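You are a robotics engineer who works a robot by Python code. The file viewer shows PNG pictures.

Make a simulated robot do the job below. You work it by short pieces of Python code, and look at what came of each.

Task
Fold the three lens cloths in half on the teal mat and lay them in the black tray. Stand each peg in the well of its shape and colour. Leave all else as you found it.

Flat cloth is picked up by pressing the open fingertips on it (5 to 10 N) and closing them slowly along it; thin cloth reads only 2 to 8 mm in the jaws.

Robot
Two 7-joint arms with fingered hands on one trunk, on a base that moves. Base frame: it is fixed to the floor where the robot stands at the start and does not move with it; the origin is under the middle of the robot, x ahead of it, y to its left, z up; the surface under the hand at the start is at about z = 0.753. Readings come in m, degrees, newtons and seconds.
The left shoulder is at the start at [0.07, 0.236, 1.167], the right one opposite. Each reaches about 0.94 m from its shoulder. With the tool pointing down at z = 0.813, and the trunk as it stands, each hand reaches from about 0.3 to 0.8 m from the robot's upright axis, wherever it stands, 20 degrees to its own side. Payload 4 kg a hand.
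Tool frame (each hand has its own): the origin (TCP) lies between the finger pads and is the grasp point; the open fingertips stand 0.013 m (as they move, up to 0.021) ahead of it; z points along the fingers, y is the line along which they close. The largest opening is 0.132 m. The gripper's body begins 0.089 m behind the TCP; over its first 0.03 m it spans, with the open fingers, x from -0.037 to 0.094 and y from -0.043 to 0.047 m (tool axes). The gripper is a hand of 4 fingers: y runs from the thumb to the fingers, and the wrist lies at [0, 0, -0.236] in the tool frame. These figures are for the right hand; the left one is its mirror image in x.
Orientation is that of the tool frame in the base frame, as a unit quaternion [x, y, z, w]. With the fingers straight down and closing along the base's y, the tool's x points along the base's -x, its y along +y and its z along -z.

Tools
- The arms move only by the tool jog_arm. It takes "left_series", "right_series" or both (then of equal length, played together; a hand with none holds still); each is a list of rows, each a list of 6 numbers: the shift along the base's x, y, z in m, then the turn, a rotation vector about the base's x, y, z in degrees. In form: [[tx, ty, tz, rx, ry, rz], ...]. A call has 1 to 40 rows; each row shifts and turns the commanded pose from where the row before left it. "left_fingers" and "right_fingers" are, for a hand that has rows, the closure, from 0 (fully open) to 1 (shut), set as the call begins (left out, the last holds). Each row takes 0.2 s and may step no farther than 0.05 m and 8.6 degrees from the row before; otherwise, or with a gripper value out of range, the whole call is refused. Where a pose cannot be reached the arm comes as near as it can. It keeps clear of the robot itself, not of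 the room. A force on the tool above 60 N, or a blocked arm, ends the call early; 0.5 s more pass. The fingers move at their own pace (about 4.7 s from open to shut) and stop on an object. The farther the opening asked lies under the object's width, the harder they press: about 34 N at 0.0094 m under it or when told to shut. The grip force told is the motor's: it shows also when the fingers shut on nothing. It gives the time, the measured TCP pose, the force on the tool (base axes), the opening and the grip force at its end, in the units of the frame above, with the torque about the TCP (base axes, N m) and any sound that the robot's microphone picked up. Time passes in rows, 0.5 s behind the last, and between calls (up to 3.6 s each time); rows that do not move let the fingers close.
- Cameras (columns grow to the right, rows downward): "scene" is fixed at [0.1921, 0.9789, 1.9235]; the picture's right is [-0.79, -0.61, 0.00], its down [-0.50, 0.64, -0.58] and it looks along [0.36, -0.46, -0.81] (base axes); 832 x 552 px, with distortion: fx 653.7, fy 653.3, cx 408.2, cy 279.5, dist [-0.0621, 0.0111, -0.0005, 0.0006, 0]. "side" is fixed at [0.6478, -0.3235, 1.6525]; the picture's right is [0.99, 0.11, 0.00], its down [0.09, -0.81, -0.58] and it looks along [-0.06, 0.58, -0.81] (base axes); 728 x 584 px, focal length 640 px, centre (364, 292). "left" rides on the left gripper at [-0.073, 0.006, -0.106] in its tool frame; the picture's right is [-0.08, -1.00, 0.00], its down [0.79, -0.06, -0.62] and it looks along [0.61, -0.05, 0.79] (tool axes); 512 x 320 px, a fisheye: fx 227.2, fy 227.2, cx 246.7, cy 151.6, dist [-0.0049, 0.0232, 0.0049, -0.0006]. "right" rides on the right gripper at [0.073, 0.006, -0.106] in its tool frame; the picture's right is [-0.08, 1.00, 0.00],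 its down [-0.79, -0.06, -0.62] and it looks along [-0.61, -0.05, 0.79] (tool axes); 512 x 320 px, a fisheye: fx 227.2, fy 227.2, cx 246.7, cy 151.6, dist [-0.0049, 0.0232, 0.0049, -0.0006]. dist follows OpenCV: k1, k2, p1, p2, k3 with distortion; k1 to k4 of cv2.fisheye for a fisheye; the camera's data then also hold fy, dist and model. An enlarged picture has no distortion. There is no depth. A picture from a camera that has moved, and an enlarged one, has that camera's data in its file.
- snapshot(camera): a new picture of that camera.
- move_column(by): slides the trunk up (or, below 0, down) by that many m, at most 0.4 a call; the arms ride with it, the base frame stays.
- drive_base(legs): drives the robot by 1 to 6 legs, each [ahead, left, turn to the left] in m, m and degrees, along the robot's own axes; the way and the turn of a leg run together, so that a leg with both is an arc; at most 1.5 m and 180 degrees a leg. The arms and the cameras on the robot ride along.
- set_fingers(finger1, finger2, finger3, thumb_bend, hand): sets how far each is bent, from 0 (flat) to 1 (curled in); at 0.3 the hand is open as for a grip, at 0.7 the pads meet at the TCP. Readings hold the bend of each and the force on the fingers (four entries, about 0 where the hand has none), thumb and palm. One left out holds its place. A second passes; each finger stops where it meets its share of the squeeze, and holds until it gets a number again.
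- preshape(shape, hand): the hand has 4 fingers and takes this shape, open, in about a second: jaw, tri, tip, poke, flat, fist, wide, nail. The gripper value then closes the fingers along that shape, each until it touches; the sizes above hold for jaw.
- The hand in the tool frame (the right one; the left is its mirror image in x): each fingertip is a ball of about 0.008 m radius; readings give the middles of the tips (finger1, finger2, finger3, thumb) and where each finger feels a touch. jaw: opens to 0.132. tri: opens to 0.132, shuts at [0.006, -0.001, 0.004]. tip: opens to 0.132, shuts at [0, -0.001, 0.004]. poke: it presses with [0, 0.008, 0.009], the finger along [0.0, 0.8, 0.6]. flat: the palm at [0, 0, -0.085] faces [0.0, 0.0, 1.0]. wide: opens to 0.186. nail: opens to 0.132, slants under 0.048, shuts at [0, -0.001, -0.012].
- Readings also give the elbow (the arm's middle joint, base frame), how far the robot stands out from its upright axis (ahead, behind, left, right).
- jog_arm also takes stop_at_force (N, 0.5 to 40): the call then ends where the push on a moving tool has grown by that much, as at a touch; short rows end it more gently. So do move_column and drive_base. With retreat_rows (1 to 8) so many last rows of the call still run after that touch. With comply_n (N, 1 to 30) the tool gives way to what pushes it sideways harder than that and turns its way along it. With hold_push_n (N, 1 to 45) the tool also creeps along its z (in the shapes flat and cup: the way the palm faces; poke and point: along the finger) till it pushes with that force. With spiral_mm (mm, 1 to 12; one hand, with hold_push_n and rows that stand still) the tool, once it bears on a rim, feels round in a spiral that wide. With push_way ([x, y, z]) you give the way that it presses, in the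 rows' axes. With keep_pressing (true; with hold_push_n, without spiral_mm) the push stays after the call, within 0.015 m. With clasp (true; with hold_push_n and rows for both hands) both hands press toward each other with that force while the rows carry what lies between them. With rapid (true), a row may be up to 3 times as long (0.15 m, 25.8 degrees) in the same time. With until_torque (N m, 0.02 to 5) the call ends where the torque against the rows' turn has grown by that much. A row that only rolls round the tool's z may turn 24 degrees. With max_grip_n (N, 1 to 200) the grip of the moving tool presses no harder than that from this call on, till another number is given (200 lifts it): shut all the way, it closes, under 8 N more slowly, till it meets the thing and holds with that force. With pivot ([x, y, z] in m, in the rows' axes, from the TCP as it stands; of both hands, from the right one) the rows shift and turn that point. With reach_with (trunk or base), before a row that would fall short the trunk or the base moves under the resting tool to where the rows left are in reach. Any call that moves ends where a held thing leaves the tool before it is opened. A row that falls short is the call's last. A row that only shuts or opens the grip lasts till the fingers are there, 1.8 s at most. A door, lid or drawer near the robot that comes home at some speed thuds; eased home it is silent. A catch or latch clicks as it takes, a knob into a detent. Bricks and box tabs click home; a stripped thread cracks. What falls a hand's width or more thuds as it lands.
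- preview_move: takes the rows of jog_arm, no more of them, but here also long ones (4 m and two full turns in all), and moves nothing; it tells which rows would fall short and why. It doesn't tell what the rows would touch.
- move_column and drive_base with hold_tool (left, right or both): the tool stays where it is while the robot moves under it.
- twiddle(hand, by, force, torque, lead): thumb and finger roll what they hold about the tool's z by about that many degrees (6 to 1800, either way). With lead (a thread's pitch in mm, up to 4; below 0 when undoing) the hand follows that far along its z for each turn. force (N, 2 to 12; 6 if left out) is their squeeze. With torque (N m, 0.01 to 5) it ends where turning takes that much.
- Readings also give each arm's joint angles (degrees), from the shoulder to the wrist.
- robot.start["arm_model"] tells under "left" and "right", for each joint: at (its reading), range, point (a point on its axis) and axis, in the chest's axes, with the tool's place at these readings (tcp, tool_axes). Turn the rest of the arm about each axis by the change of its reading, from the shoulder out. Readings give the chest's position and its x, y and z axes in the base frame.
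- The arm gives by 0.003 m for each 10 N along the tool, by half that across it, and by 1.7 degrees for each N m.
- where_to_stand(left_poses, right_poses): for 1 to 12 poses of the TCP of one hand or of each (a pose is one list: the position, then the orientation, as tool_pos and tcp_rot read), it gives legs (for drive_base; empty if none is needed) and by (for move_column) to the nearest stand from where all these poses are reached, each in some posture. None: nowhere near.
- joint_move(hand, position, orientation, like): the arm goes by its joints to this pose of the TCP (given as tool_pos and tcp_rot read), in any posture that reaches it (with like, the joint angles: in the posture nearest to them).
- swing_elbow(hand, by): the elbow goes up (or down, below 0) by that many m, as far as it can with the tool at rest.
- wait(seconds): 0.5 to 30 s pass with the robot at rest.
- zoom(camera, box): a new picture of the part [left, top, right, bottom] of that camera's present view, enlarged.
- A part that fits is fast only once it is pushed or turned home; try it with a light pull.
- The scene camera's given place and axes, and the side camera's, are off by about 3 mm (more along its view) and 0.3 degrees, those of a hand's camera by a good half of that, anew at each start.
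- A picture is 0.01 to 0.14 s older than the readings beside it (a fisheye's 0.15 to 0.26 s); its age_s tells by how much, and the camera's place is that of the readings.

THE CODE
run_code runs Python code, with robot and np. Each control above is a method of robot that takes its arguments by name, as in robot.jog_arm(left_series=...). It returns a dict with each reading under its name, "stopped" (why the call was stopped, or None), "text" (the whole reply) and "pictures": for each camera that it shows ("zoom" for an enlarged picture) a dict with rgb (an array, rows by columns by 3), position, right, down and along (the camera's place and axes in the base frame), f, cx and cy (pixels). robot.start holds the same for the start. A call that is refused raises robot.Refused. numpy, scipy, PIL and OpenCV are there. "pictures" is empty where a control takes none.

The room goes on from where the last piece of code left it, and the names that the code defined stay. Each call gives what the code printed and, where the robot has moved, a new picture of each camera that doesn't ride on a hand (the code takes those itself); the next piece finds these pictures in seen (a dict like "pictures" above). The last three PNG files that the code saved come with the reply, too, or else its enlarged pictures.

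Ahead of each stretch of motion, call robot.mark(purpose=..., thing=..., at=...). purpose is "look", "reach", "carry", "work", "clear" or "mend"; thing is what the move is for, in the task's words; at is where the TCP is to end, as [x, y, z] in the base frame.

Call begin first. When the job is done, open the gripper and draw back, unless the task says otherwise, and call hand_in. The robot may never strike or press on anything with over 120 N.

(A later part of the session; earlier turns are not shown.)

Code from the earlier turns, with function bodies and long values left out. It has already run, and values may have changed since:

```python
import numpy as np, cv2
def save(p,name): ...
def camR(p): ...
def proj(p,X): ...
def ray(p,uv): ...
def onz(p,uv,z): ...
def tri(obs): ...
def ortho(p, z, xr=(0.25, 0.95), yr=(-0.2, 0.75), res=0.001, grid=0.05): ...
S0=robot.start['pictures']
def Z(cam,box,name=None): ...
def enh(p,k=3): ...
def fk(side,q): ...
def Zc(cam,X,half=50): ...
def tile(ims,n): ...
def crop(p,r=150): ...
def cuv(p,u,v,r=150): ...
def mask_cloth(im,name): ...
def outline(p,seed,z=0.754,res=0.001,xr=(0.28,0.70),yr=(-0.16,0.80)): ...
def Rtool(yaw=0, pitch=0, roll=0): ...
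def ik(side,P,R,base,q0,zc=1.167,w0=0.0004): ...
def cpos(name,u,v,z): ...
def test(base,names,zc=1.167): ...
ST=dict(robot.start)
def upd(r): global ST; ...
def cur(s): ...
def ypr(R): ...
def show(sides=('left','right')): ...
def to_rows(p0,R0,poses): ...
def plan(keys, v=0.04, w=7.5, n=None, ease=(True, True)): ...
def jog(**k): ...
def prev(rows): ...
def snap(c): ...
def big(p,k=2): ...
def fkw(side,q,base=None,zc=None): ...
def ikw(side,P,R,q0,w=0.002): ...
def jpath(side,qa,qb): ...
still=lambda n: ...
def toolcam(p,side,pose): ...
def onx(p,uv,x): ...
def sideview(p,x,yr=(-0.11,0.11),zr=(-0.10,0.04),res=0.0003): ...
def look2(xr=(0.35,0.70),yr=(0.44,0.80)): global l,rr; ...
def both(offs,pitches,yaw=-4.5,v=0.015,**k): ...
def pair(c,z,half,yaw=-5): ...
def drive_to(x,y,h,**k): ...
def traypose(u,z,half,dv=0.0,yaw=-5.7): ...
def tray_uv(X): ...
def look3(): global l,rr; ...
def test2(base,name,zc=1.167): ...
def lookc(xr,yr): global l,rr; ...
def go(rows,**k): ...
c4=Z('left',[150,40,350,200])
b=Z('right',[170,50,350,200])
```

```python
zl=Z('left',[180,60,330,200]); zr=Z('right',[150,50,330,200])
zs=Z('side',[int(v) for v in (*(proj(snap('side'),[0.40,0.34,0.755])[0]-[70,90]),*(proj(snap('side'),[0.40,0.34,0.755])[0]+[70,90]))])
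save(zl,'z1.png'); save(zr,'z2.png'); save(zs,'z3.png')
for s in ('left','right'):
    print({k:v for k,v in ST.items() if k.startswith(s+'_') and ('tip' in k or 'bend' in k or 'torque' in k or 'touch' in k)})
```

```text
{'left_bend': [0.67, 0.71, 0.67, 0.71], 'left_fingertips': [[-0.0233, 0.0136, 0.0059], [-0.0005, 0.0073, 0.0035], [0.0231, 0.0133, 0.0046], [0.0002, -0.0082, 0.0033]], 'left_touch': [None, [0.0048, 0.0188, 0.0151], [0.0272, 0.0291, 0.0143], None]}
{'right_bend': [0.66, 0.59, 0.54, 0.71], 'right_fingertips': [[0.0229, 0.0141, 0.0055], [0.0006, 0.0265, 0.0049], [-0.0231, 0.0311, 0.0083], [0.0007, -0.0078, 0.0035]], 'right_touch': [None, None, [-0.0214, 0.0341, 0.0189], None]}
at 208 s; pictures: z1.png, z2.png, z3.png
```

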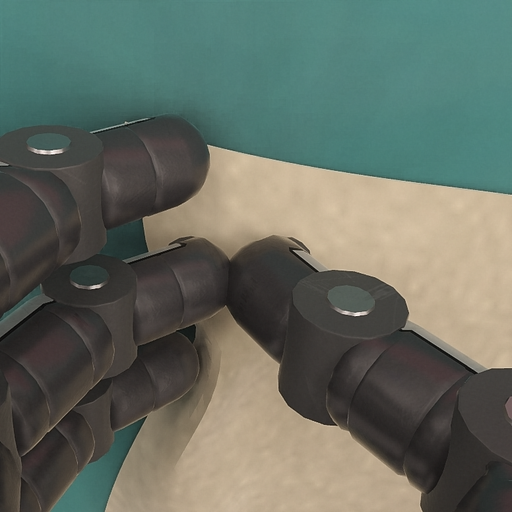

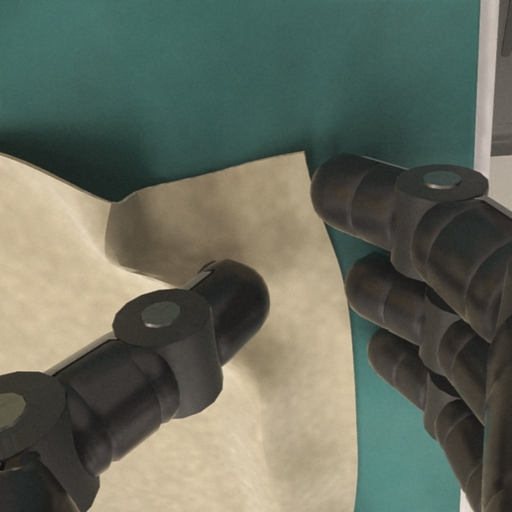

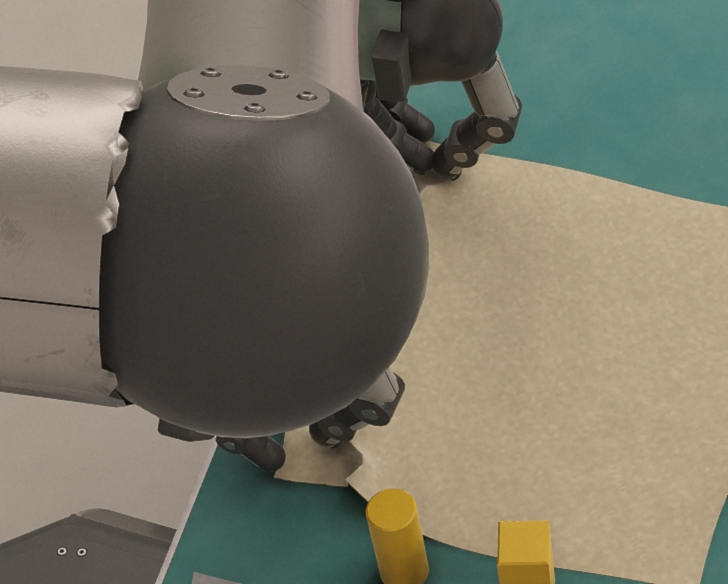

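```python
print('kink',tri([(zr,(112,203)),(zs,(347,484))]))
print('NR',tri([(zr,(304,152)),(zs,(275,476))]))
for uv in [(304,152),(330,230),(350,310),(357,400),(356,510),(108,255),(160,280),(250,380),(265,450)]: print('r',uv,np.round(onz(zr,uv,0.753),4))
for uv in [(210,146),(145,230),(150,260),(150,420),(106,510),(215,360),(190,450),(350,175),(510,193)]: print('l',uv,np.round(onz(zl,uv,0.757),4))
for uv in [(490,153),(560,162),(620,175),(680,196),(727,206)]: print('s',uv,np.round(onz(zs,uv,0.754),4))
print([k for k in ST.keys()])
print(ST['text'])
```

```text
kink (array([0.4185, 0.2159, 0.7649]), array([0.0024, 0.0024]))
NR (array([0.3778, 0.2221, 0.7529]), array([0.001, 0.001]))
r (304, 152) [[0.3783 0.2229 0.753 ]]
r (330, 230) [[0.3766 0.2434 0.753 ]]
r (350, 310) [[0.3763 0.2684 0.753 ]]
r (357, 400) [[0.3804 0.3027 0.753 ]]
r (356, 510) [[0.3907 0.3592 0.753 ]]
r (108, 255) [[0.4315 0.2354 0.753 ]]
r (160, 280) [[0.4218 0.2457 0.753 ]]
r (250, 380) [[0.4096 0.2857 0.753 ]]
r (265, 450) [[0.4139 0.3173 0.753 ]]
l (210, 146) [[0.4229 0.4532 0.757 ]]
l (145, 230) [[0.4105 0.4357 0.757 ]]
l (150, 260) [[0.4112 0.4288 0.757 ]]
l (150, 420) [[0.4095 0.3838 0.757 ]]
l (106, 510) [[0.3963 0.3492 0.757 ]]
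l (215, 360) [[0.4247 0.4031 0.757 ]]
l (190, 450) [[0.419  0.3736 0.757 ]]
l (350, 175) [[0.4487 0.4483 0.757 ]]
l (510, 193) [[0.4791 0.4456 0.757 ]]
s (490, 153) [[0.4512 0.4489 0.754 ]]
s (560, 162) [[0.4921 0.4466 0.754 ]]
s (620, 175) [[0.5274 0.4407 0.754 ]]
s (680, 196) [[0.563 0.429 0.754]]
s (727, 206) [[0.5901 0.4247 0.754 ]]
['stopped', 'text', 'clock', 'left_tool_pos', 'left_tcp_rot', 'left_force', 'left_moment', 'left_finger_gap', 'left_gripper_force', 'left_shape', 'left_bend', 'left_finger forces', 'left_fingertips', 'left_joint angles', 'left_elbow', 'right_tool_pos', 'right_tcp_rot', 'right_force', 'right_moment', 'right_finger_gap', 'right_gripper_force', 'right_shape', 'right_bend', 'right_finger forces', 'right_fingertips', 'right_joint angles', 'right_elbow', 'trunk travel left (down, up)', 'robot x, y, heading', 'stands out', 'chest position', 'chest axes', 'pictures', 'arm_model', "left joints allow a turn about the tool's z of", "right joints allow a turn about the tool's z of", 'left_mean force', 'right_mean force', 'stopped in row 11 (left hand)', 'left_touch', 'right_touch', 'stopped in row 11 (right hand)', 'stopped in row 2 (left hand)', 'left hand out of reach, approached as far as the arm can']
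clock: 208.4
left_tool_pos: [0.426, 0.431, 0.7707]
left_tcp_rot: [-0.69, 0.724, 0.001, -0.001]
left_force: [0.1, -0.1, 0.4]
left_mean force: [0.14, -0.07, 0.33]
left_moment: [0.03, 0.03, 0.01]
left_finger_gap: 0.0164
left_gripper_force: 0.0
left_shape: fingers
left_bend: [0.67, 0.71, 0.67, 0.71]
left_finger forces: [0.0, 0.1, 0.0, 0.1, 0.0, 0.0]
left_fingertips: [[-0.0233, 0.0136, 0.0059], [-0.0005, 0.0073, 0.0035], [0.0231, 0.0133, 0.0046], [0.0002, -0.0082, 0.0033]]
left_joint angles: [75.2, 58.3, -117.4, 137.5, -66.5, -34.0, -7.5]
left_elbow: [0.484, 0.692, 1.184]
right_tool_pos: [0.3909, 0.2478, 0.771]
right_tcp_rot: [-0.639, 0.769, 0.008, -0.001]
right_force: [-5.3, -0.5, 11.1]
right_mean force: [-2.97, -0.07, 6.7]
right_moment: [0.26, 0.28, 0.15]
right_finger_gap: 0.0168
right_gripper_force: 5.5
right_shape: fingers
right_bend: [0.66, 0.59, 0.54, 0.71]
right_finger forces: [0.0, 0.1, 11.0, 0.0, 0.0, 0.0]
right_fingertips: [[0.0229, 0.0141, 0.0055], [0.0006, 0.0265, 0.0049], [-0.0231, 0.0311, 0.0083], [0.0007, -0.0078, 0.0035]]
right_touch: [-, -, [-0.0214, 0.0341, 0.0189], -]
right_joint angles: [86.6, -9.8, -120.5, 112.4, -62.3, -13.7, 28.5]
right_elbow: [0.4889, 0.0121, 1.2149]
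trunk travel left (down, up): [-0.73, 0.21]
robot x, y, heading: [0.1184, 0.2413, -11.4]
stands out: [0.48, 0.29, 0.59, 0.3]
chest position: [0.1231, 0.2407, 1.2502]
chest axes: [[0.9799, -0.1997, -0.0017], [0.1997, 0.9799, -0.0014], [0.002, 0.001, 1.0]]
at 208 s; pictures: none, as the robot has not moved
```

```python
sd=snap('side')
save(tile([ortho(S0['side'],0.754,(0.31,0.68),(0.13,0.52),0.0006),ortho(sd,0.754,(0.31,0.68),(0.13,0.52),0.0006)],2),'z1.png')
zl2=Z('left',[230,40,490,300]); save(zl2,'z2.png')
uv=proj(sd,[0.52,0.33,0.755])[0]
zs2=Z('side',[uv[0]-100,uv[1]-90,uv[0]+100,uv[1]+90]); 
im=zs2['rgb'].astype(float); m=im[250:350,300:450].mean((0,1))
save(np.clip((im-m)*3+150,0,255).astype(np.uint8),'z3.png')
```

```text
at 208 s; pictures: z1.png, z2.png, z3.png
```

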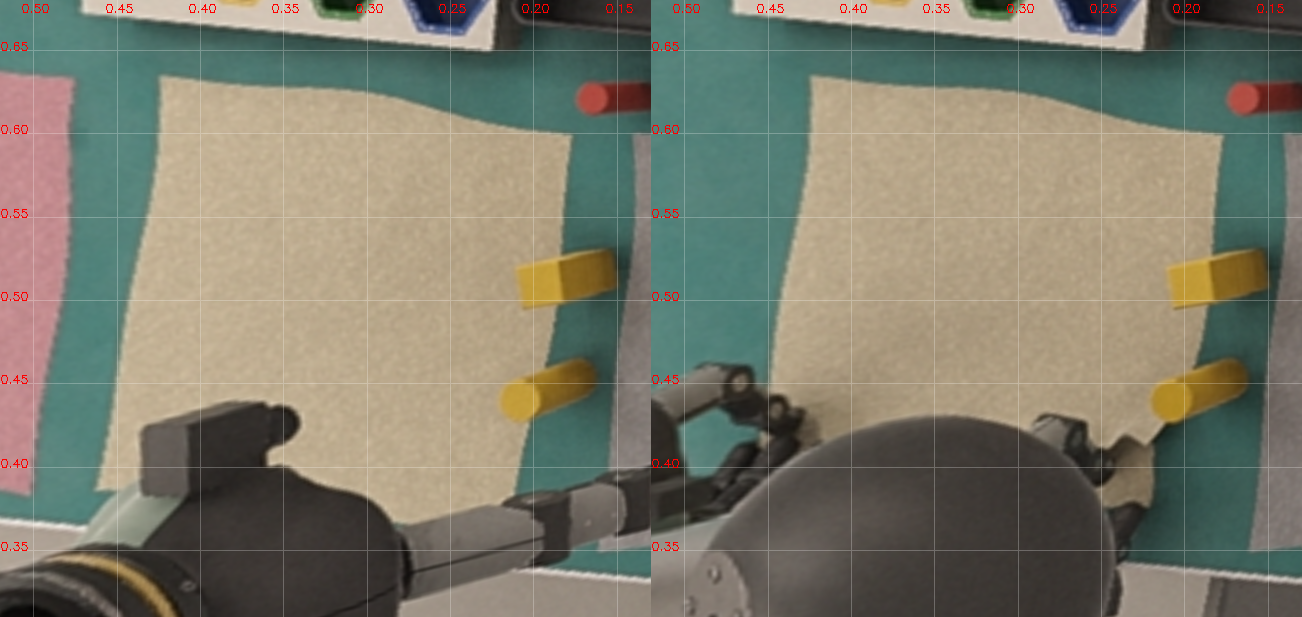

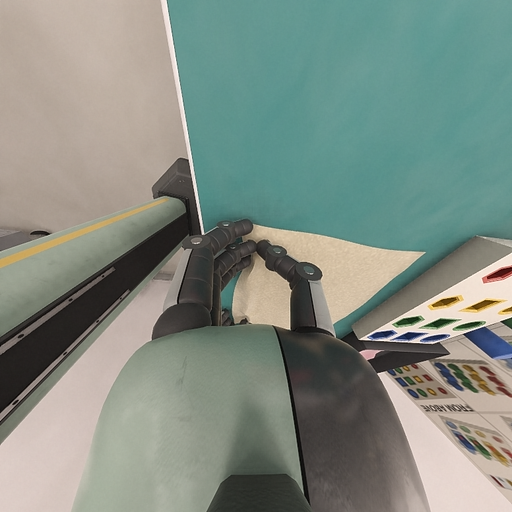

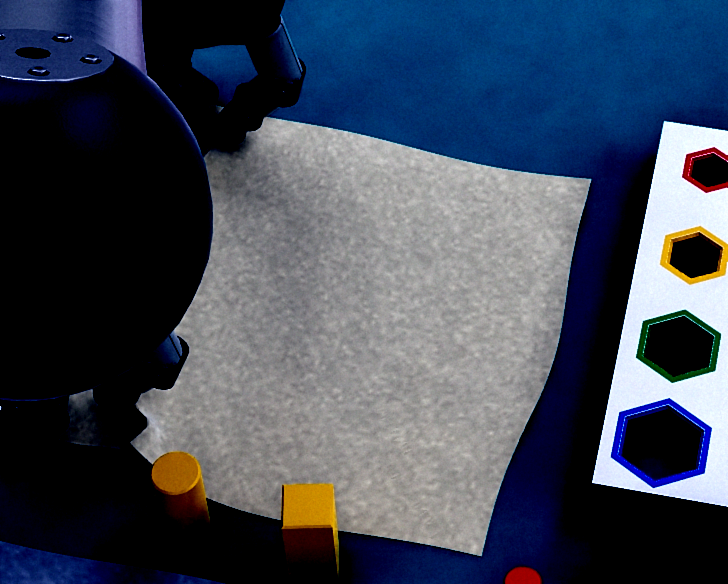

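```python
YAW=-8.4
PL=np.array([0.504,0.4015,0.775]); PR=np.array([0.480,0.2395,0.7705])
robot.mark(purpose='mend',thing='yellow lens cloth',at=[0.492,0.32,0.77])
pl,Rl=cur('left'); pr,Rr=cur('right')
Ry=Rtool(YAW,0,0)
rows=plan({'left':[(pl+[0.004,0,0.02],Rl),((pl+PL)/2+[0,0,0.027],Rtool(-6,0,0)),(PL+[-0.004,0,0.018],Ry),(PL+[0,0,0.006],Ry)],
           'right':[(pr+[0.002,0,0.022],Rr),((pr+PR)/2+[0,0,0.03],Ry),(PR+[-0.004,0,0.018],Ry),(PR+[0,0,0.006],Ry)]},v=0.013,ease=(False,True))
print(len(rows['left_series']))
r=go(rows,left_fingers=0.44,right_fingers=0.44)
show()
for s in ('left','right'): print(ST[s+'_bend'],ST[s+'_fingertips'],ST[s+'_moment'])
lookc((0.33,0.68),(0.13,0.52))
```

```text
11
t 211.1 stopped None base [0.1185, 0.2413, -11.4] chest [0.1249, 0.2405, 1.2504]
  left [0.504  0.4011 0.7812] ypr [-8.3  0.1 -0.2] F [0.1, 0.0, 0.2] gap 0.0735 grip 0.1 ff [0.0, 0.0, 0.1, 0.1, 0.1, 0.0] q [80.1, 52.8, -112.8, 127.6, -68.2, -23.3, -15.3]
  right [0.483 0.239 0.773] ypr [-9.   0.6 -0.5] F [-0.6, 0.3, -0.1] gap 0.0731 grip 0.0 ff [0.1, 0.1, 0.1, 0.0, 0.0, 0.0] q [88.9, -7.5, -120.0, 100.2, -61.3, -6.8, 13.9]
[0.48, 0.48, 0.48, 0.48] [[-0.0235, 0.045, 0.0053], [0.0001, 0.044, 0.0058], [0.023, 0.0449, 0.0053], [0.0003, -0.0468, 0.004]] [0.0, 0.02, -0.01]
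[0.48, 0.48, 0.48, 0.48] [[0.0229, 0.0438, 0.0047], [0.0008, 0.0436, 0.0052], [-0.0228, 0.0437, 0.0055], [0.0002, -0.0462, 0.0043]] [-0.06, -0.08, 0.0]
at 211 s; pictures: scene, side, z1.png, z3.png
```

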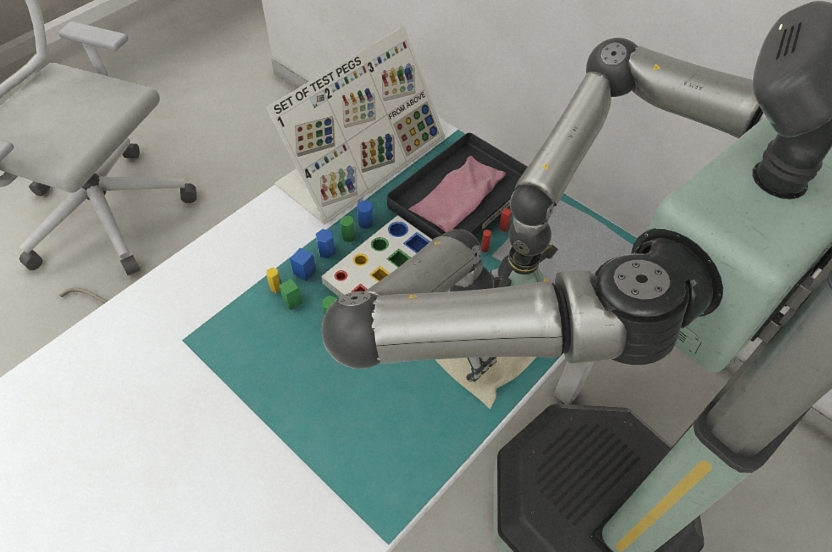

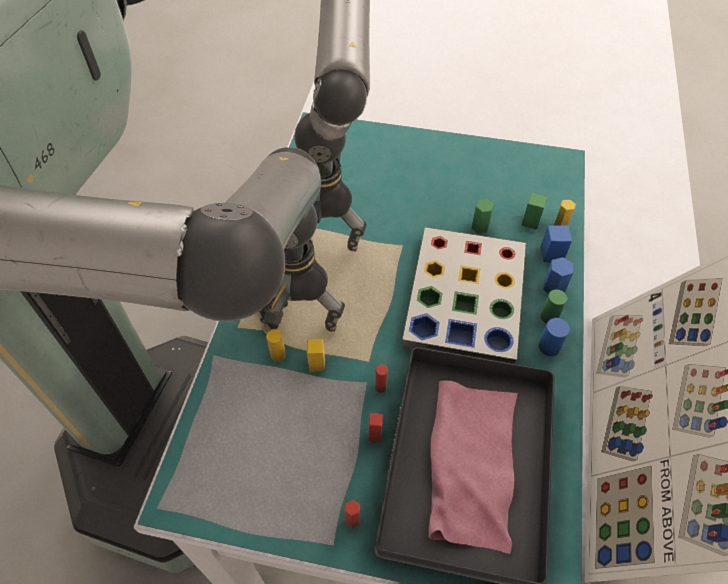

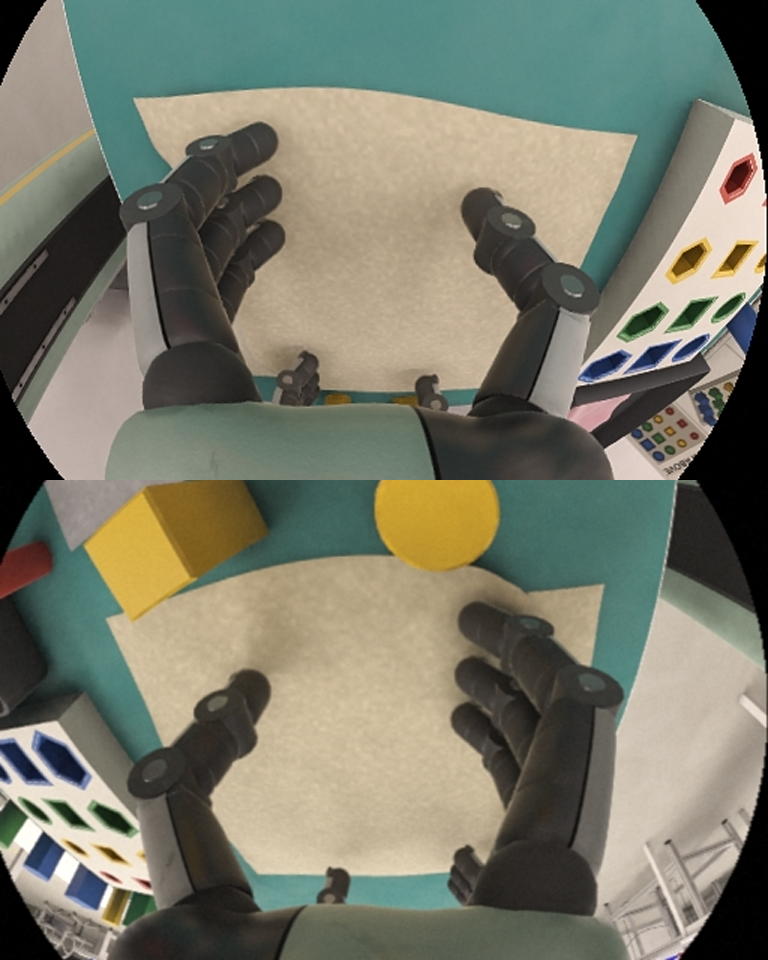

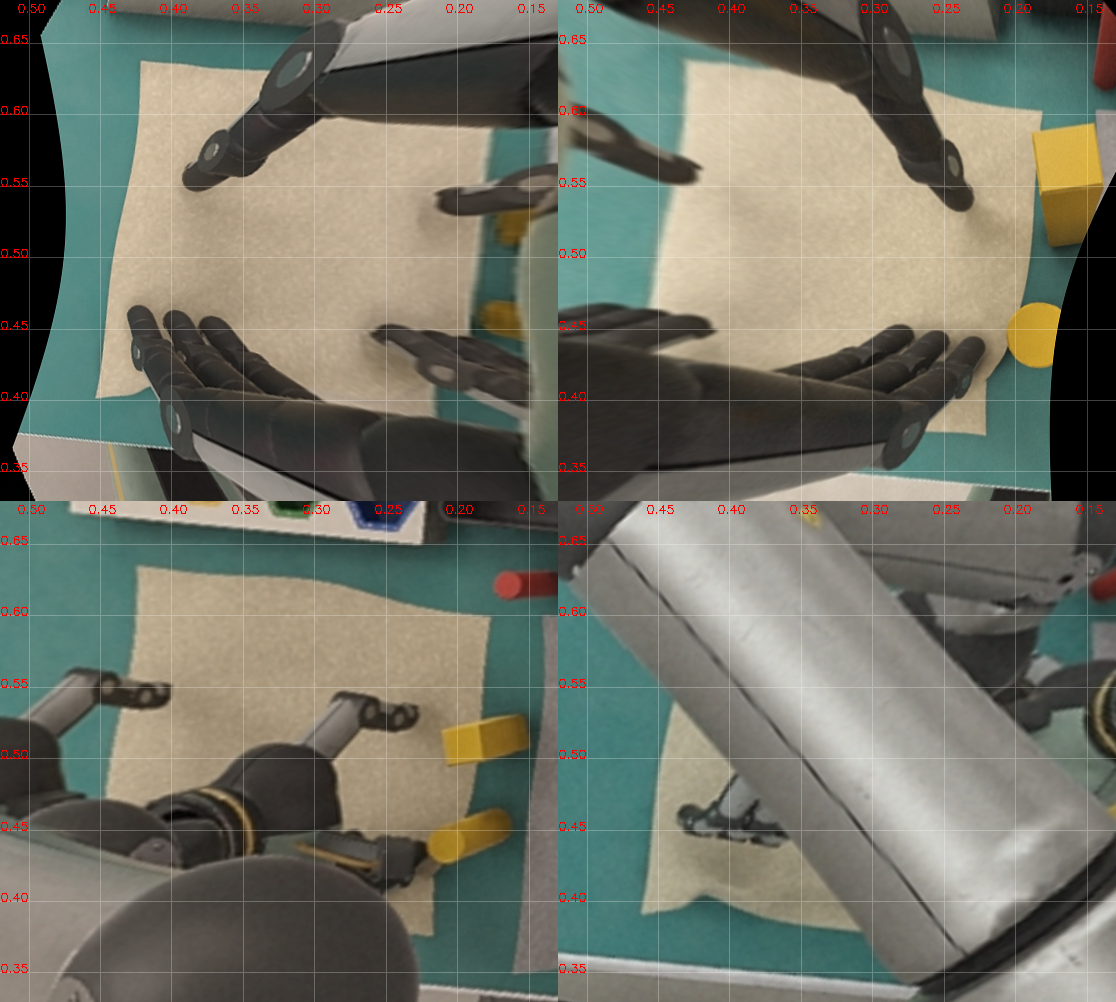

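```python
robot.mark(purpose='reach',thing='yellow lens cloth',at=[0.492,0.32,0.768])
rows=plan({'left':[([0.504,0.4012,0.7715],Rtool(YAW,-0.2,0))],'right':[([0.4805,0.2395,0.767],Rtool(YAW,-0.2,0))]},n=3,ease=(False,True))
rows={k:v+still(4) for k,v in rows.items()}
r=jog(**rows,hold_push_n=6)
show()
for s in ('left','right'): print(ST[s+'_bend'],ST[s+'_fingertips'],ST[s+'_moment'])
```

```text
t 213.0 stopped None base [0.1185, 0.2413, -11.4] chest [0.1247, 0.2402, 1.2504]
  left [0.5044 0.4012 0.7704] ypr [-8.8 -0.5 -0. ] F [0.9, -0.5, 3.4] gap 0.0738 grip 0.1 ff [0.0, 0.0, 0.0, 0.0, 0.0, 0.0] q [78.7, 52.2, -113.0, 125.7, -67.2, -23.5, -17.2]
  right [0.4815 0.2398 0.7678] ypr [-8.1 -0.6  0.4] F [2.1, -0.2, 6.9] gap 0.0738 grip 0.1 ff [0.0, 0.1, 0.1, 0.0, 0.1, 0.0] q [88.1, -6.8, -120.3, 99.6, -60.1, -6.4, 11.7]
[0.48, 0.47, 0.48, 0.48] [[-0.0235, 0.045, 0.0053], [0.0001, 0.0439, 0.0052], [0.023, 0.0449, 0.0053], [-0.0003, -0.0472, 0.0044]] [0.0, 0.13, 0.01]
[0.48, 0.48, 0.47, 0.48] [[0.0229, 0.0438, 0.0047], [-0.0001, 0.0446, 0.0042], [-0.0235, 0.0455, 0.0049], [0.0002, -0.0462, 0.0043]] [0.0, 0.16, 0.0]
at 213 s; pictures: scene, side
```

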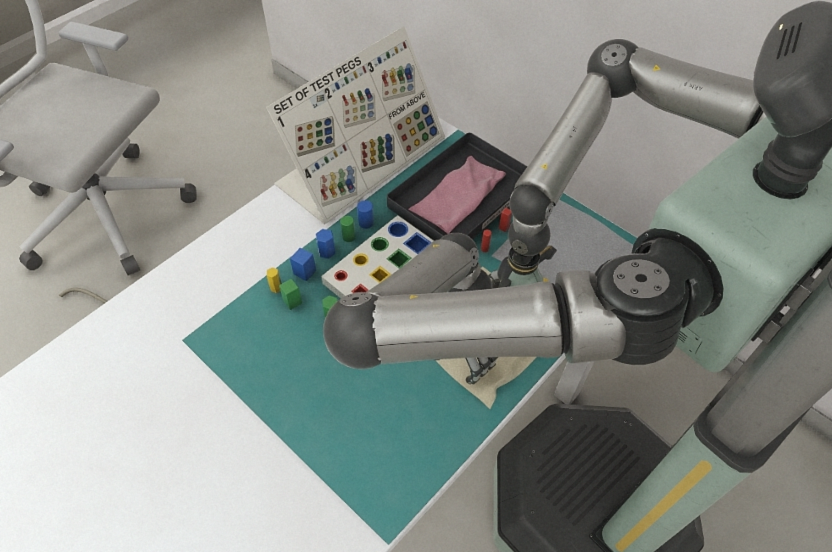

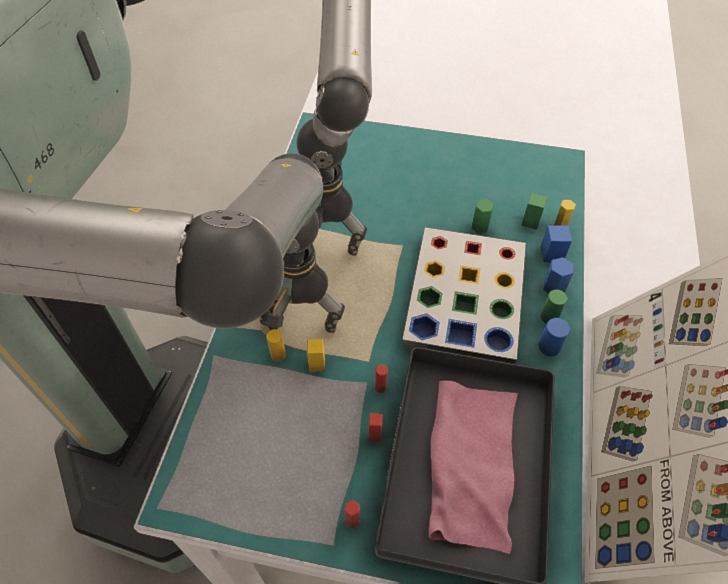

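```python
ax=np.array([-np.sin(np.radians(YAW)),np.cos(np.radians(YAW)),0])
r=jog(left_series=[[0,0,0,*(ax*0.9)]]+still(3),right_series=[[0,0,0,*(ax*0.8)]]+still(3),hold_push_n=6)
show()
for s in ('left','right'): print(ST[s+'_bend'],ST[s+'_fingertips'],ST[s+'_moment'])
```

```text
t 214.3 stopped None base [0.1185, 0.2413, -11.4] chest [0.1239, 0.2405, 1.2507]
  left [0.5046 0.401  0.7705] ypr [-8.8 -0.8  0.1] F [0.1, 1.0, 6.2] gap 0.0738 grip 0.1 ff [0.0, 0.0, 0.1, 0.1, 2.7, 0.0] q [78.8, 51.9, -112.9, 125.3, -67.5, -23.0, -17.1]
  right [0.481  0.24   0.7671] ypr [-8.1 -0.8  0.1] F [-0.5, 0.3, 6.5] gap 0.0749 grip 0.0 ff [0.1, 0.0, 0.1, 0.0, 0.0, 0.0] q [88.0, -7.0, -120.3, 99.2, -60.3, -5.9, 11.5]
[0.48, 0.48, 0.48, 0.48] [[-0.0235, 0.045, 0.0053], [0.0001, 0.0439, 0.0052], [0.023, 0.0449, 0.0053], [-0.0003, -0.0472, 0.0044]] [-0.07, 0.0, 0.01]
[0.47, 0.47, 0.47, 0.47] [[0.0231, 0.0453, 0.0044], [-0.0001, 0.0446, 0.0042], [-0.0232, 0.0461, 0.005], [0.0008, -0.0469, 0.0046]] [-0.07, -0.06, 0.0]
at 214 s; pictures: scene, side
```

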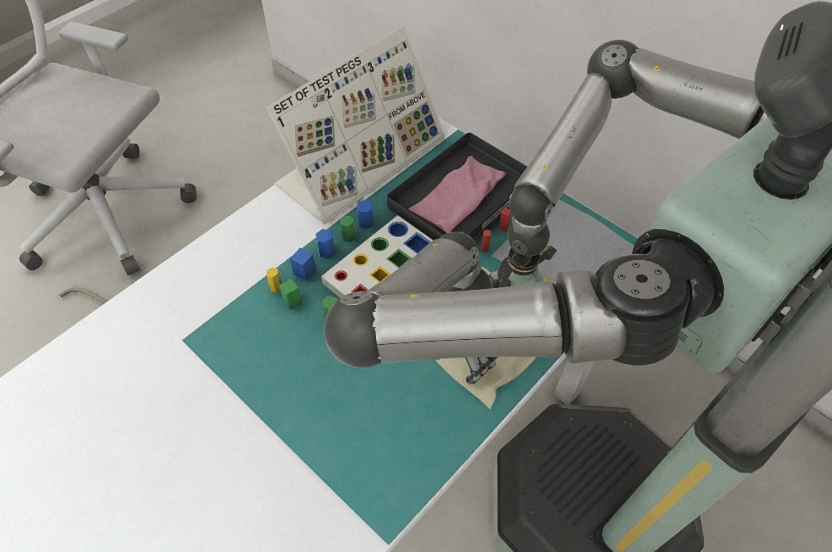

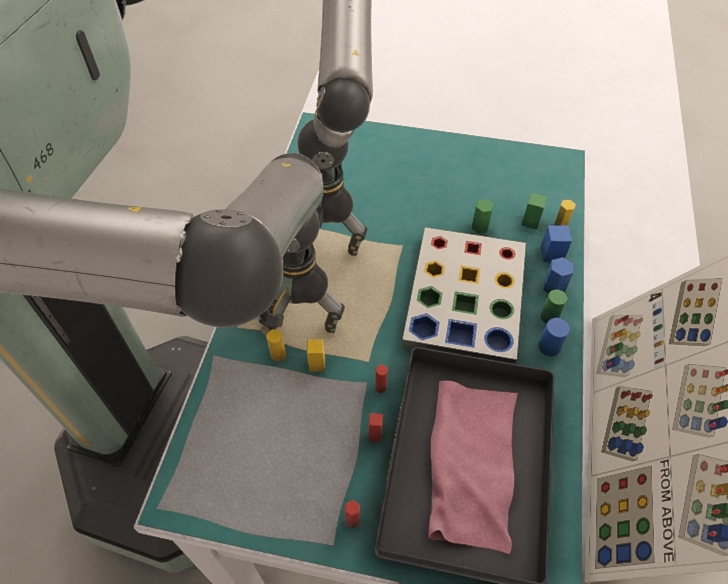

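```python
robot.mark(purpose='work',thing='yellow lens cloth',at=[0.492,0.32,0.769])
r=jog(left_series=still(11),right_series=still(11),left_fingers=0.92,right_fingers=0.92,hold_push_n=6)
show()
for s in ('left','right'): print(ST[s+'_bend'],ST[s+'_fingertips'],ST[s+'_moment'])
lookc((0.33,0.68),(0.13,0.52))
```

```text
t 216.9 stopped stopped in row 1 (left hand): the held thing left the tool; the commanded pose is now the measured one base [0.1185, 0.2413, -11.4] chest [0.1242, 0.2405, 1.2506]
  left [0.5043 0.4003 0.7712] ypr [-8.8 -0.9  0.2] F [0.5, -0.8, 3.9] gap 0.0105 grip 0.1 ff [0.0, 0.1, 0.0, 0.0, 0.1, 0.0] q [78.9, 51.7, -112.8, 125.5, -67.8, -22.9, -16.7]
  right [0.48   0.2404 0.767 ] ypr [-8.  -1.  -0.1] F [-1.9, 0.6, 4.7] gap 0.0038 grip 13.3 ff [0.0, 0.1, 0.0, 0.1, 0.1, 0.0] q [87.9, -7.1, -120.2, 99.2, -60.5, -5.8, 11.6]
[0.67, 0.65, 0.66, 0.67] [[-0.0229, 0.0136, 0.0047], [-0.0002, 0.0158, 0.0056], [0.0235, 0.014, 0.0057], [0.0007, -0.0126, 0.0027]] [0.0, 0.03, 0.03]
[0.75, 0.71, 0.74, 0.68] [[0.023, -0.0049, 0.0021], [0.0001, 0.0061, 0.0046], [-0.0234, -0.0013, 0.0031], [0.0001, -0.0057, -0.0022]] [-0.02, -0.09, 0.01]
at 218 s; pictures: scene, side, z1.png, z3.png
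```

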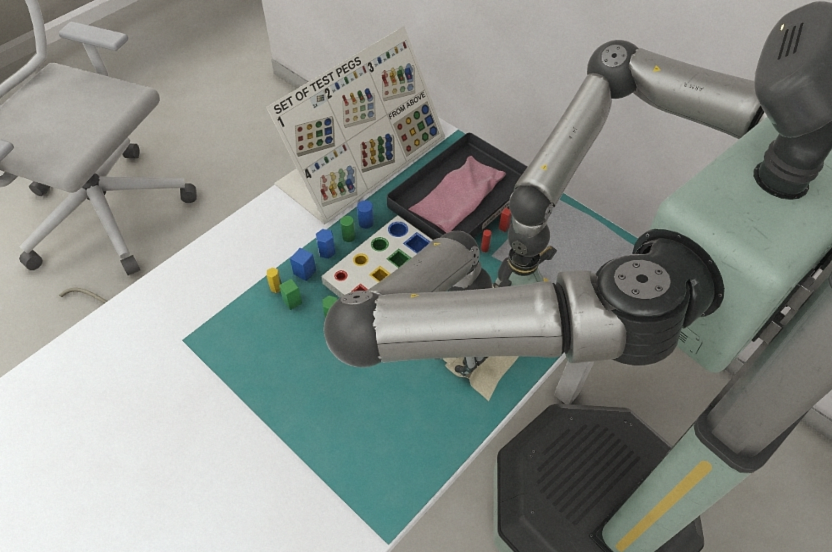

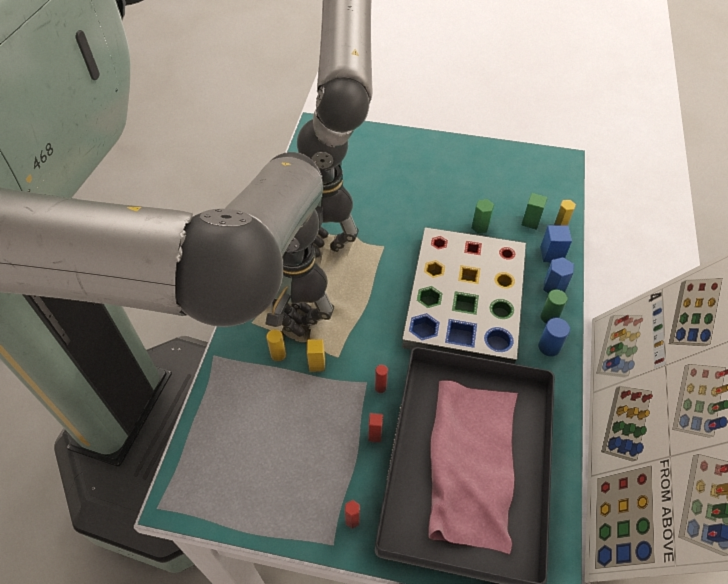

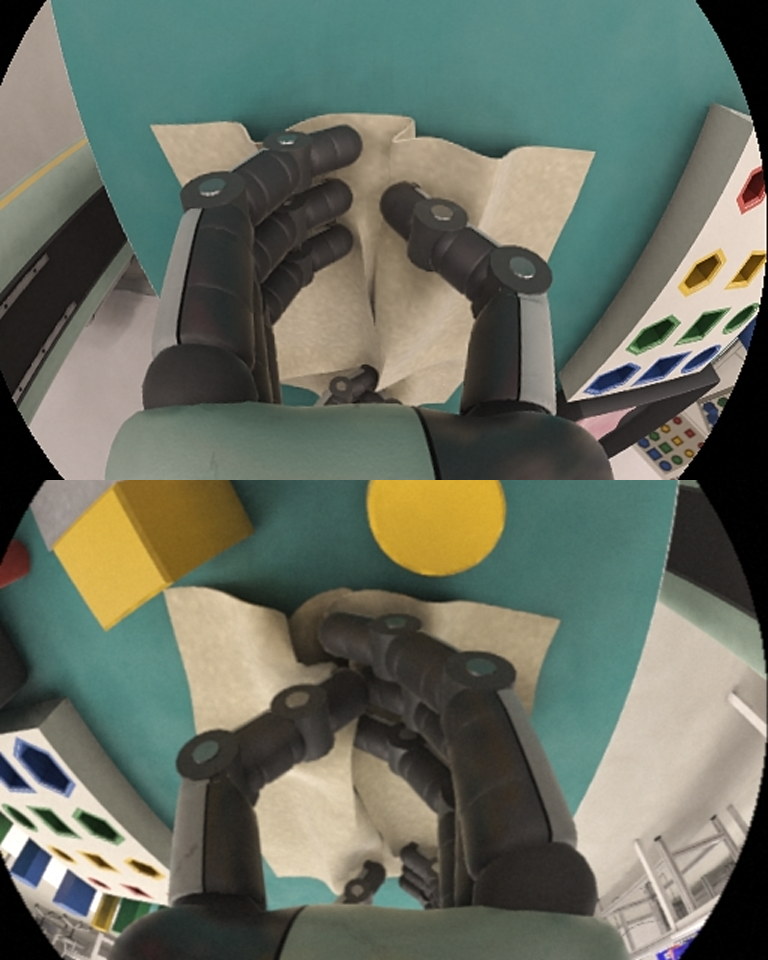

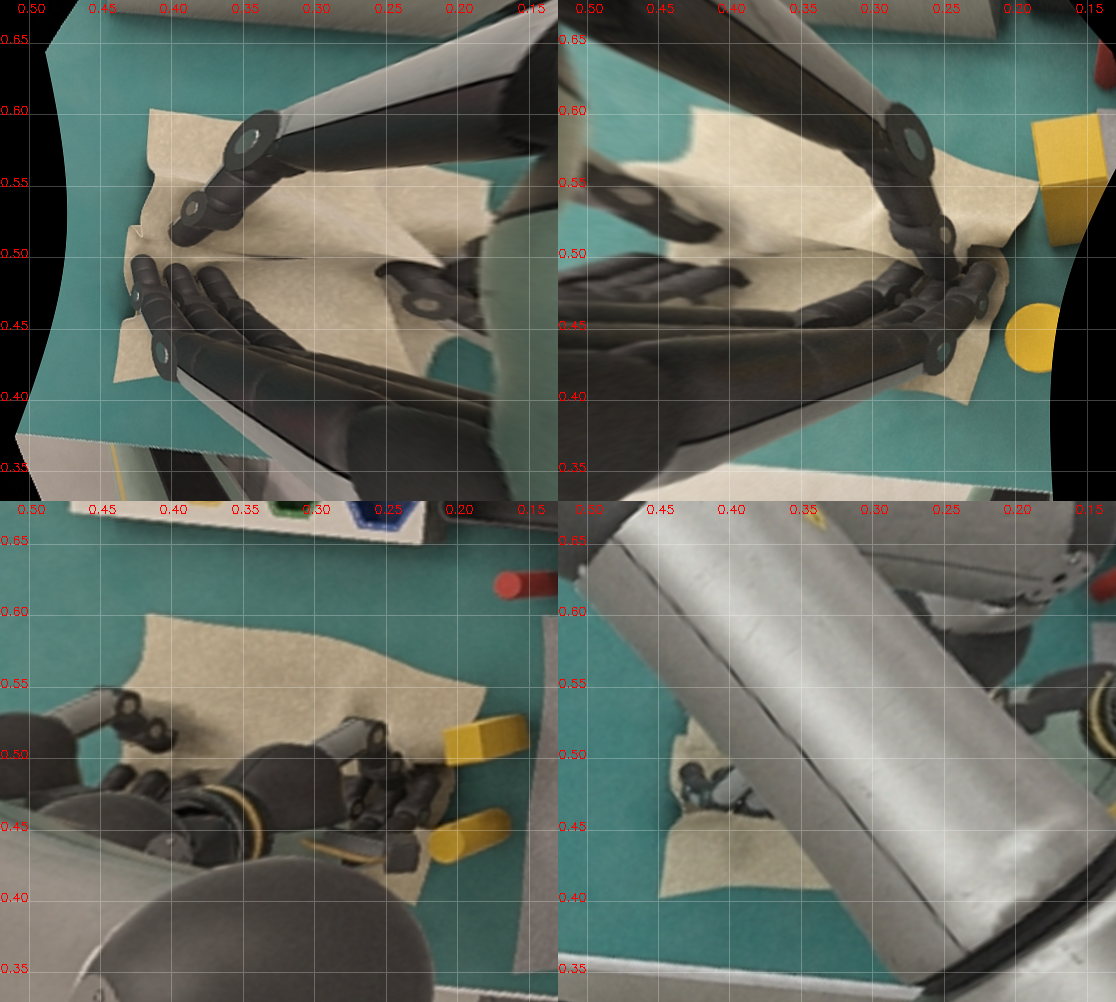

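```python
zl=Z('left',[170,50,340,220]); zr=Z('right',[150,50,320,220])
sd=snap('side'); uv=proj(sd,[0.50,0.32,0.755])[0]
zs=Z('side',[uv[0]-90,uv[1]-80,uv[0]+90,uv[1]+80])
save(zl,'z1.png'); save(zr,'z2.png'); save(zs,'z3.png')
print(ST['text'])
```

```text
clock: 216.9
left_tool_pos: [0.5043, 0.4003, 0.7712]
left_tcp_rot: [-0.651, 0.759, 0.007, -0.004]
left_force: [0.5, -0.8, 3.9]
left_moment: [0.0, 0.03, 0.03]
left_finger_gap: 0.0105
left_gripper_force: 0.1
left_shape: jaw
left_bend: [0.67, 0.65, 0.66, 0.67]
left_finger forces: [0.0, 0.1, 0.0, 0.0, 0.1, 0.0]
left_fingertips: [[-0.0229, 0.0136, 0.0047], [-0.0002, 0.0158, 0.0056], [0.0235, 0.014, 0.0057], [0.0007, -0.0126, 0.0027]]
left_joint angles: [78.9, 51.7, -112.8, 125.5, -67.8, -22.9, -16.7]
left_elbow: [0.5138, 0.66, 1.1933]
right_tool_pos: [0.48, 0.2404, 0.767]
right_tcp_rot: [-0.656, 0.755, 0.006, -0.006]
right_force: [-1.9, 0.6, 4.7]
right_moment: [-0.02, -0.09, 0.01]
right_finger_gap: 0.0038
right_gripper_force: 13.3
right_shape: jaw
right_bend: [0.75, 0.71, 0.74, 0.68]
right_finger forces: [0.0, 0.1, 0.0, 0.1, 0.1, 0.0]
right_fingertips: [[0.023, -0.0049, 0.0021], [0.0001, 0.0061, 0.0046], [-0.0234, -0.0013, 0.0031], [0.0001, -0.0057, -0.0022]]
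right_joint angles: [87.9, -7.1, -120.2, 99.2, -60.5, -5.8, 11.6]
right_elbow: [0.4901, -0.0048, 1.2231]
left joints allow a turn about the tool's z of: [160.0, -190.0]
right joints allow a turn about the tool's z of: [170.0, -150.0]
trunk travel left (down, up): [-0.73, 0.21]
robot x, y, heading: [0.1185, 0.2413, -11.4]
stands out: [0.48, 0.29, 0.57, 0.3]
chest position: [0.1242, 0.2405, 1.2506]
chest axes: [[0.9798, -0.1997, -0.0027], [0.1997, 0.9798, -0.0014], [0.0029, 0.0008, 1.0]]
stopped in row 1 (left hand): the held thing left the tool; the commanded pose is now the measured one
at 218 s; pictures: z1.png, z2.png, z3.png
```

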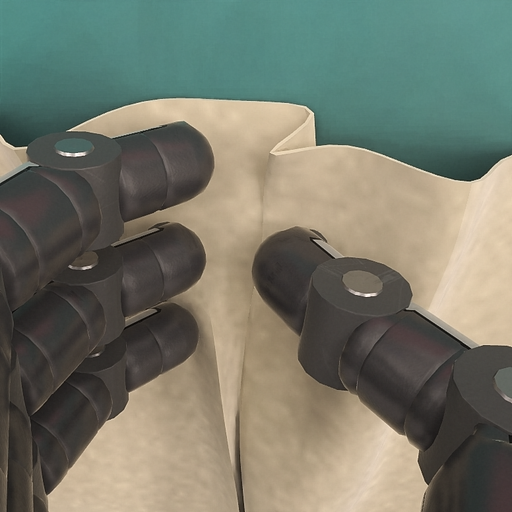

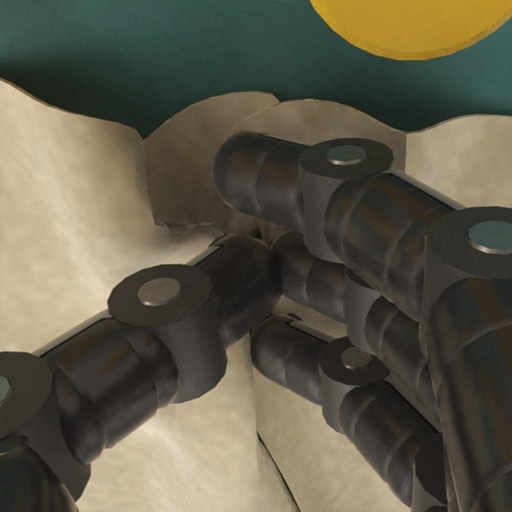

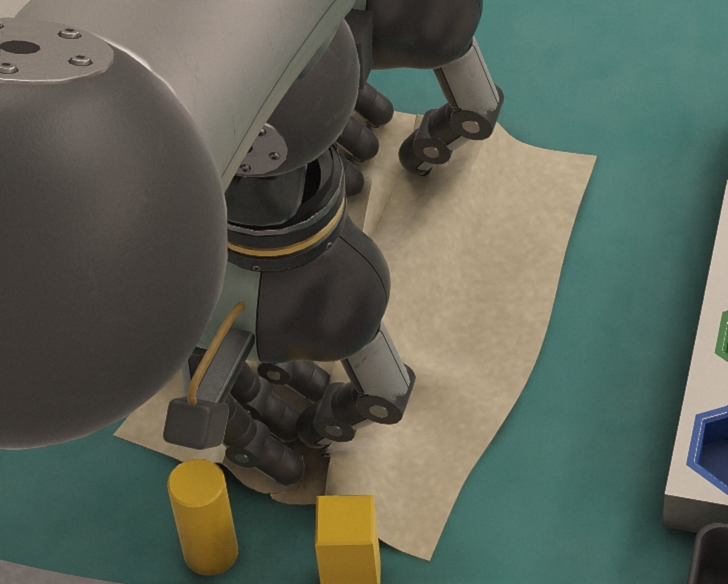

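```python
r=robot.set_fingers(finger1=0.68,finger2=0.73,finger3=0.68,thumb_bend=0.72,hand='left'); upd(r)
show(); print(ST['left_bend'],ST['left_fingertips'])
zl=Z('left',[170,50,340,220]); save(zl,'z2.png')
```

```text
t 218.8 stopped None base [0.1185, 0.2413, -11.4] chest [0.1236, 0.2405, 1.2507]
  left [0.5038 0.4005 0.7713] ypr [-8.9 -0.9  0.2] F [-0.5, 0.3, 4.1] gap 0.0157 grip 0.0 ff [0.0, 0.1, 0.0, 0.0, 0.1, 0.0] q [78.8, 51.7, -112.8, 125.4, -67.8, -22.8, -16.8]
  right [0.4792 0.2407 0.7681] ypr [-8.  -1.  -0.1] F [-3.4, 0.4, 7.7] gap 0.0 grip 1.4 ff [0.0, 0.0, 0.0, 0.0, 0.0, 0.0] q [88.0, -7.1, -120.1, 99.2, -60.5, -5.7, 11.6]
[0.68, 0.71, 0.67, 0.7] [[-0.0237, 0.0106, 0.0054], [-0.0001, 0.0059, 0.0028], [0.023, 0.0131, 0.0056], [0.0006, -0.0087, 0.0026]]
at 219 s; pictures: scene, side, z2.png
```

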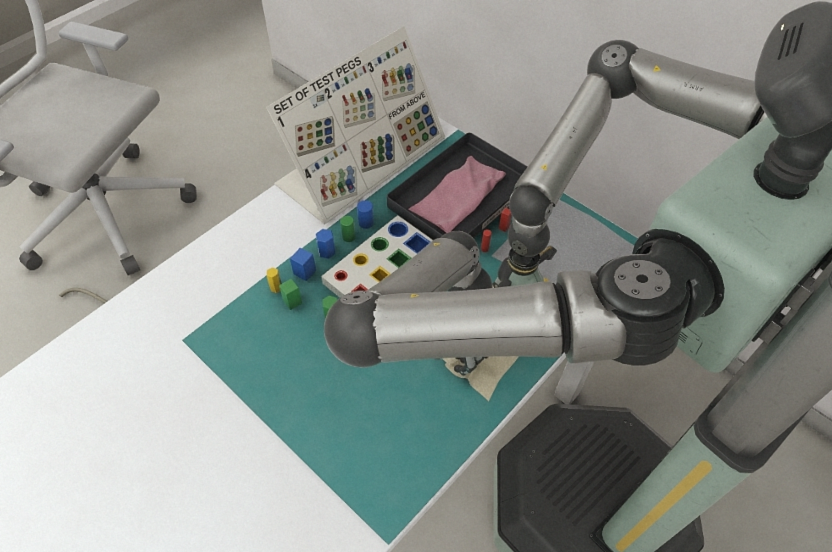

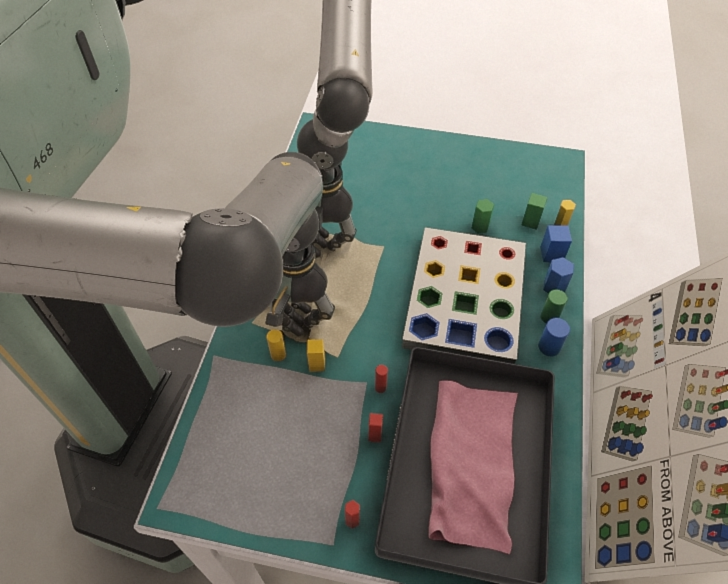

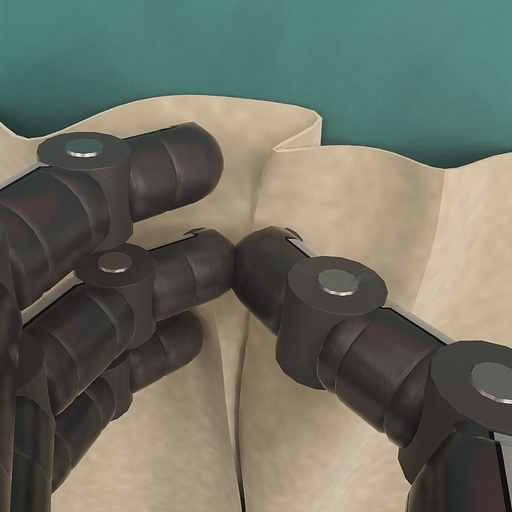

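```python
robot.mark(purpose='work',thing='yellow lens cloth',at=[0.492,0.32,0.795])
rows=[[0,0,z,0,0,0] for z in (0.002,0.004,0.007,0.007,0.005)]
r=jog(left_series=rows,right_series=rows)
show(); print(ST['left_bend'],ST['right_bend'])
lookc((0.33,0.68),(0.13,0.52))
```

```text
t 219.8 stopped stopped in row 4 (left hand): the held thing left the tool; the commanded pose is now the measured one base [0.1186, 0.2413, -11.4] chest [0.1245, 0.2407, 1.2504]
  left [0.5047 0.401  0.7871] ypr [-8.8 -0.8  0.3] F [0.2, -0.1, 0.2] gap 0.0154 grip 0.0 ff [0.1, 0.1, 0.0, 0.0, 0.1, 0.1] q [80.6, 52.3, -111.9, 127.5, -70.0, -21.5, -14.8]
  right [0.4805 0.241  0.7826] ypr [-8.1 -1.  -0.1] F [-0.5, 0.0, -0.1] gap 0.0 grip 0.0 ff [0.0, 0.0, 0.0, 0.0, 0.0, 0.0] q [89.5, -6.6, -118.7, 100.8, -61.8, -4.9, 12.7]
[0.68, 0.71, 0.68, 0.7] [0.73, 0.72, 0.73, 0.66]
at 220 s; pictures: scene, side, z1.png, z3.png
```

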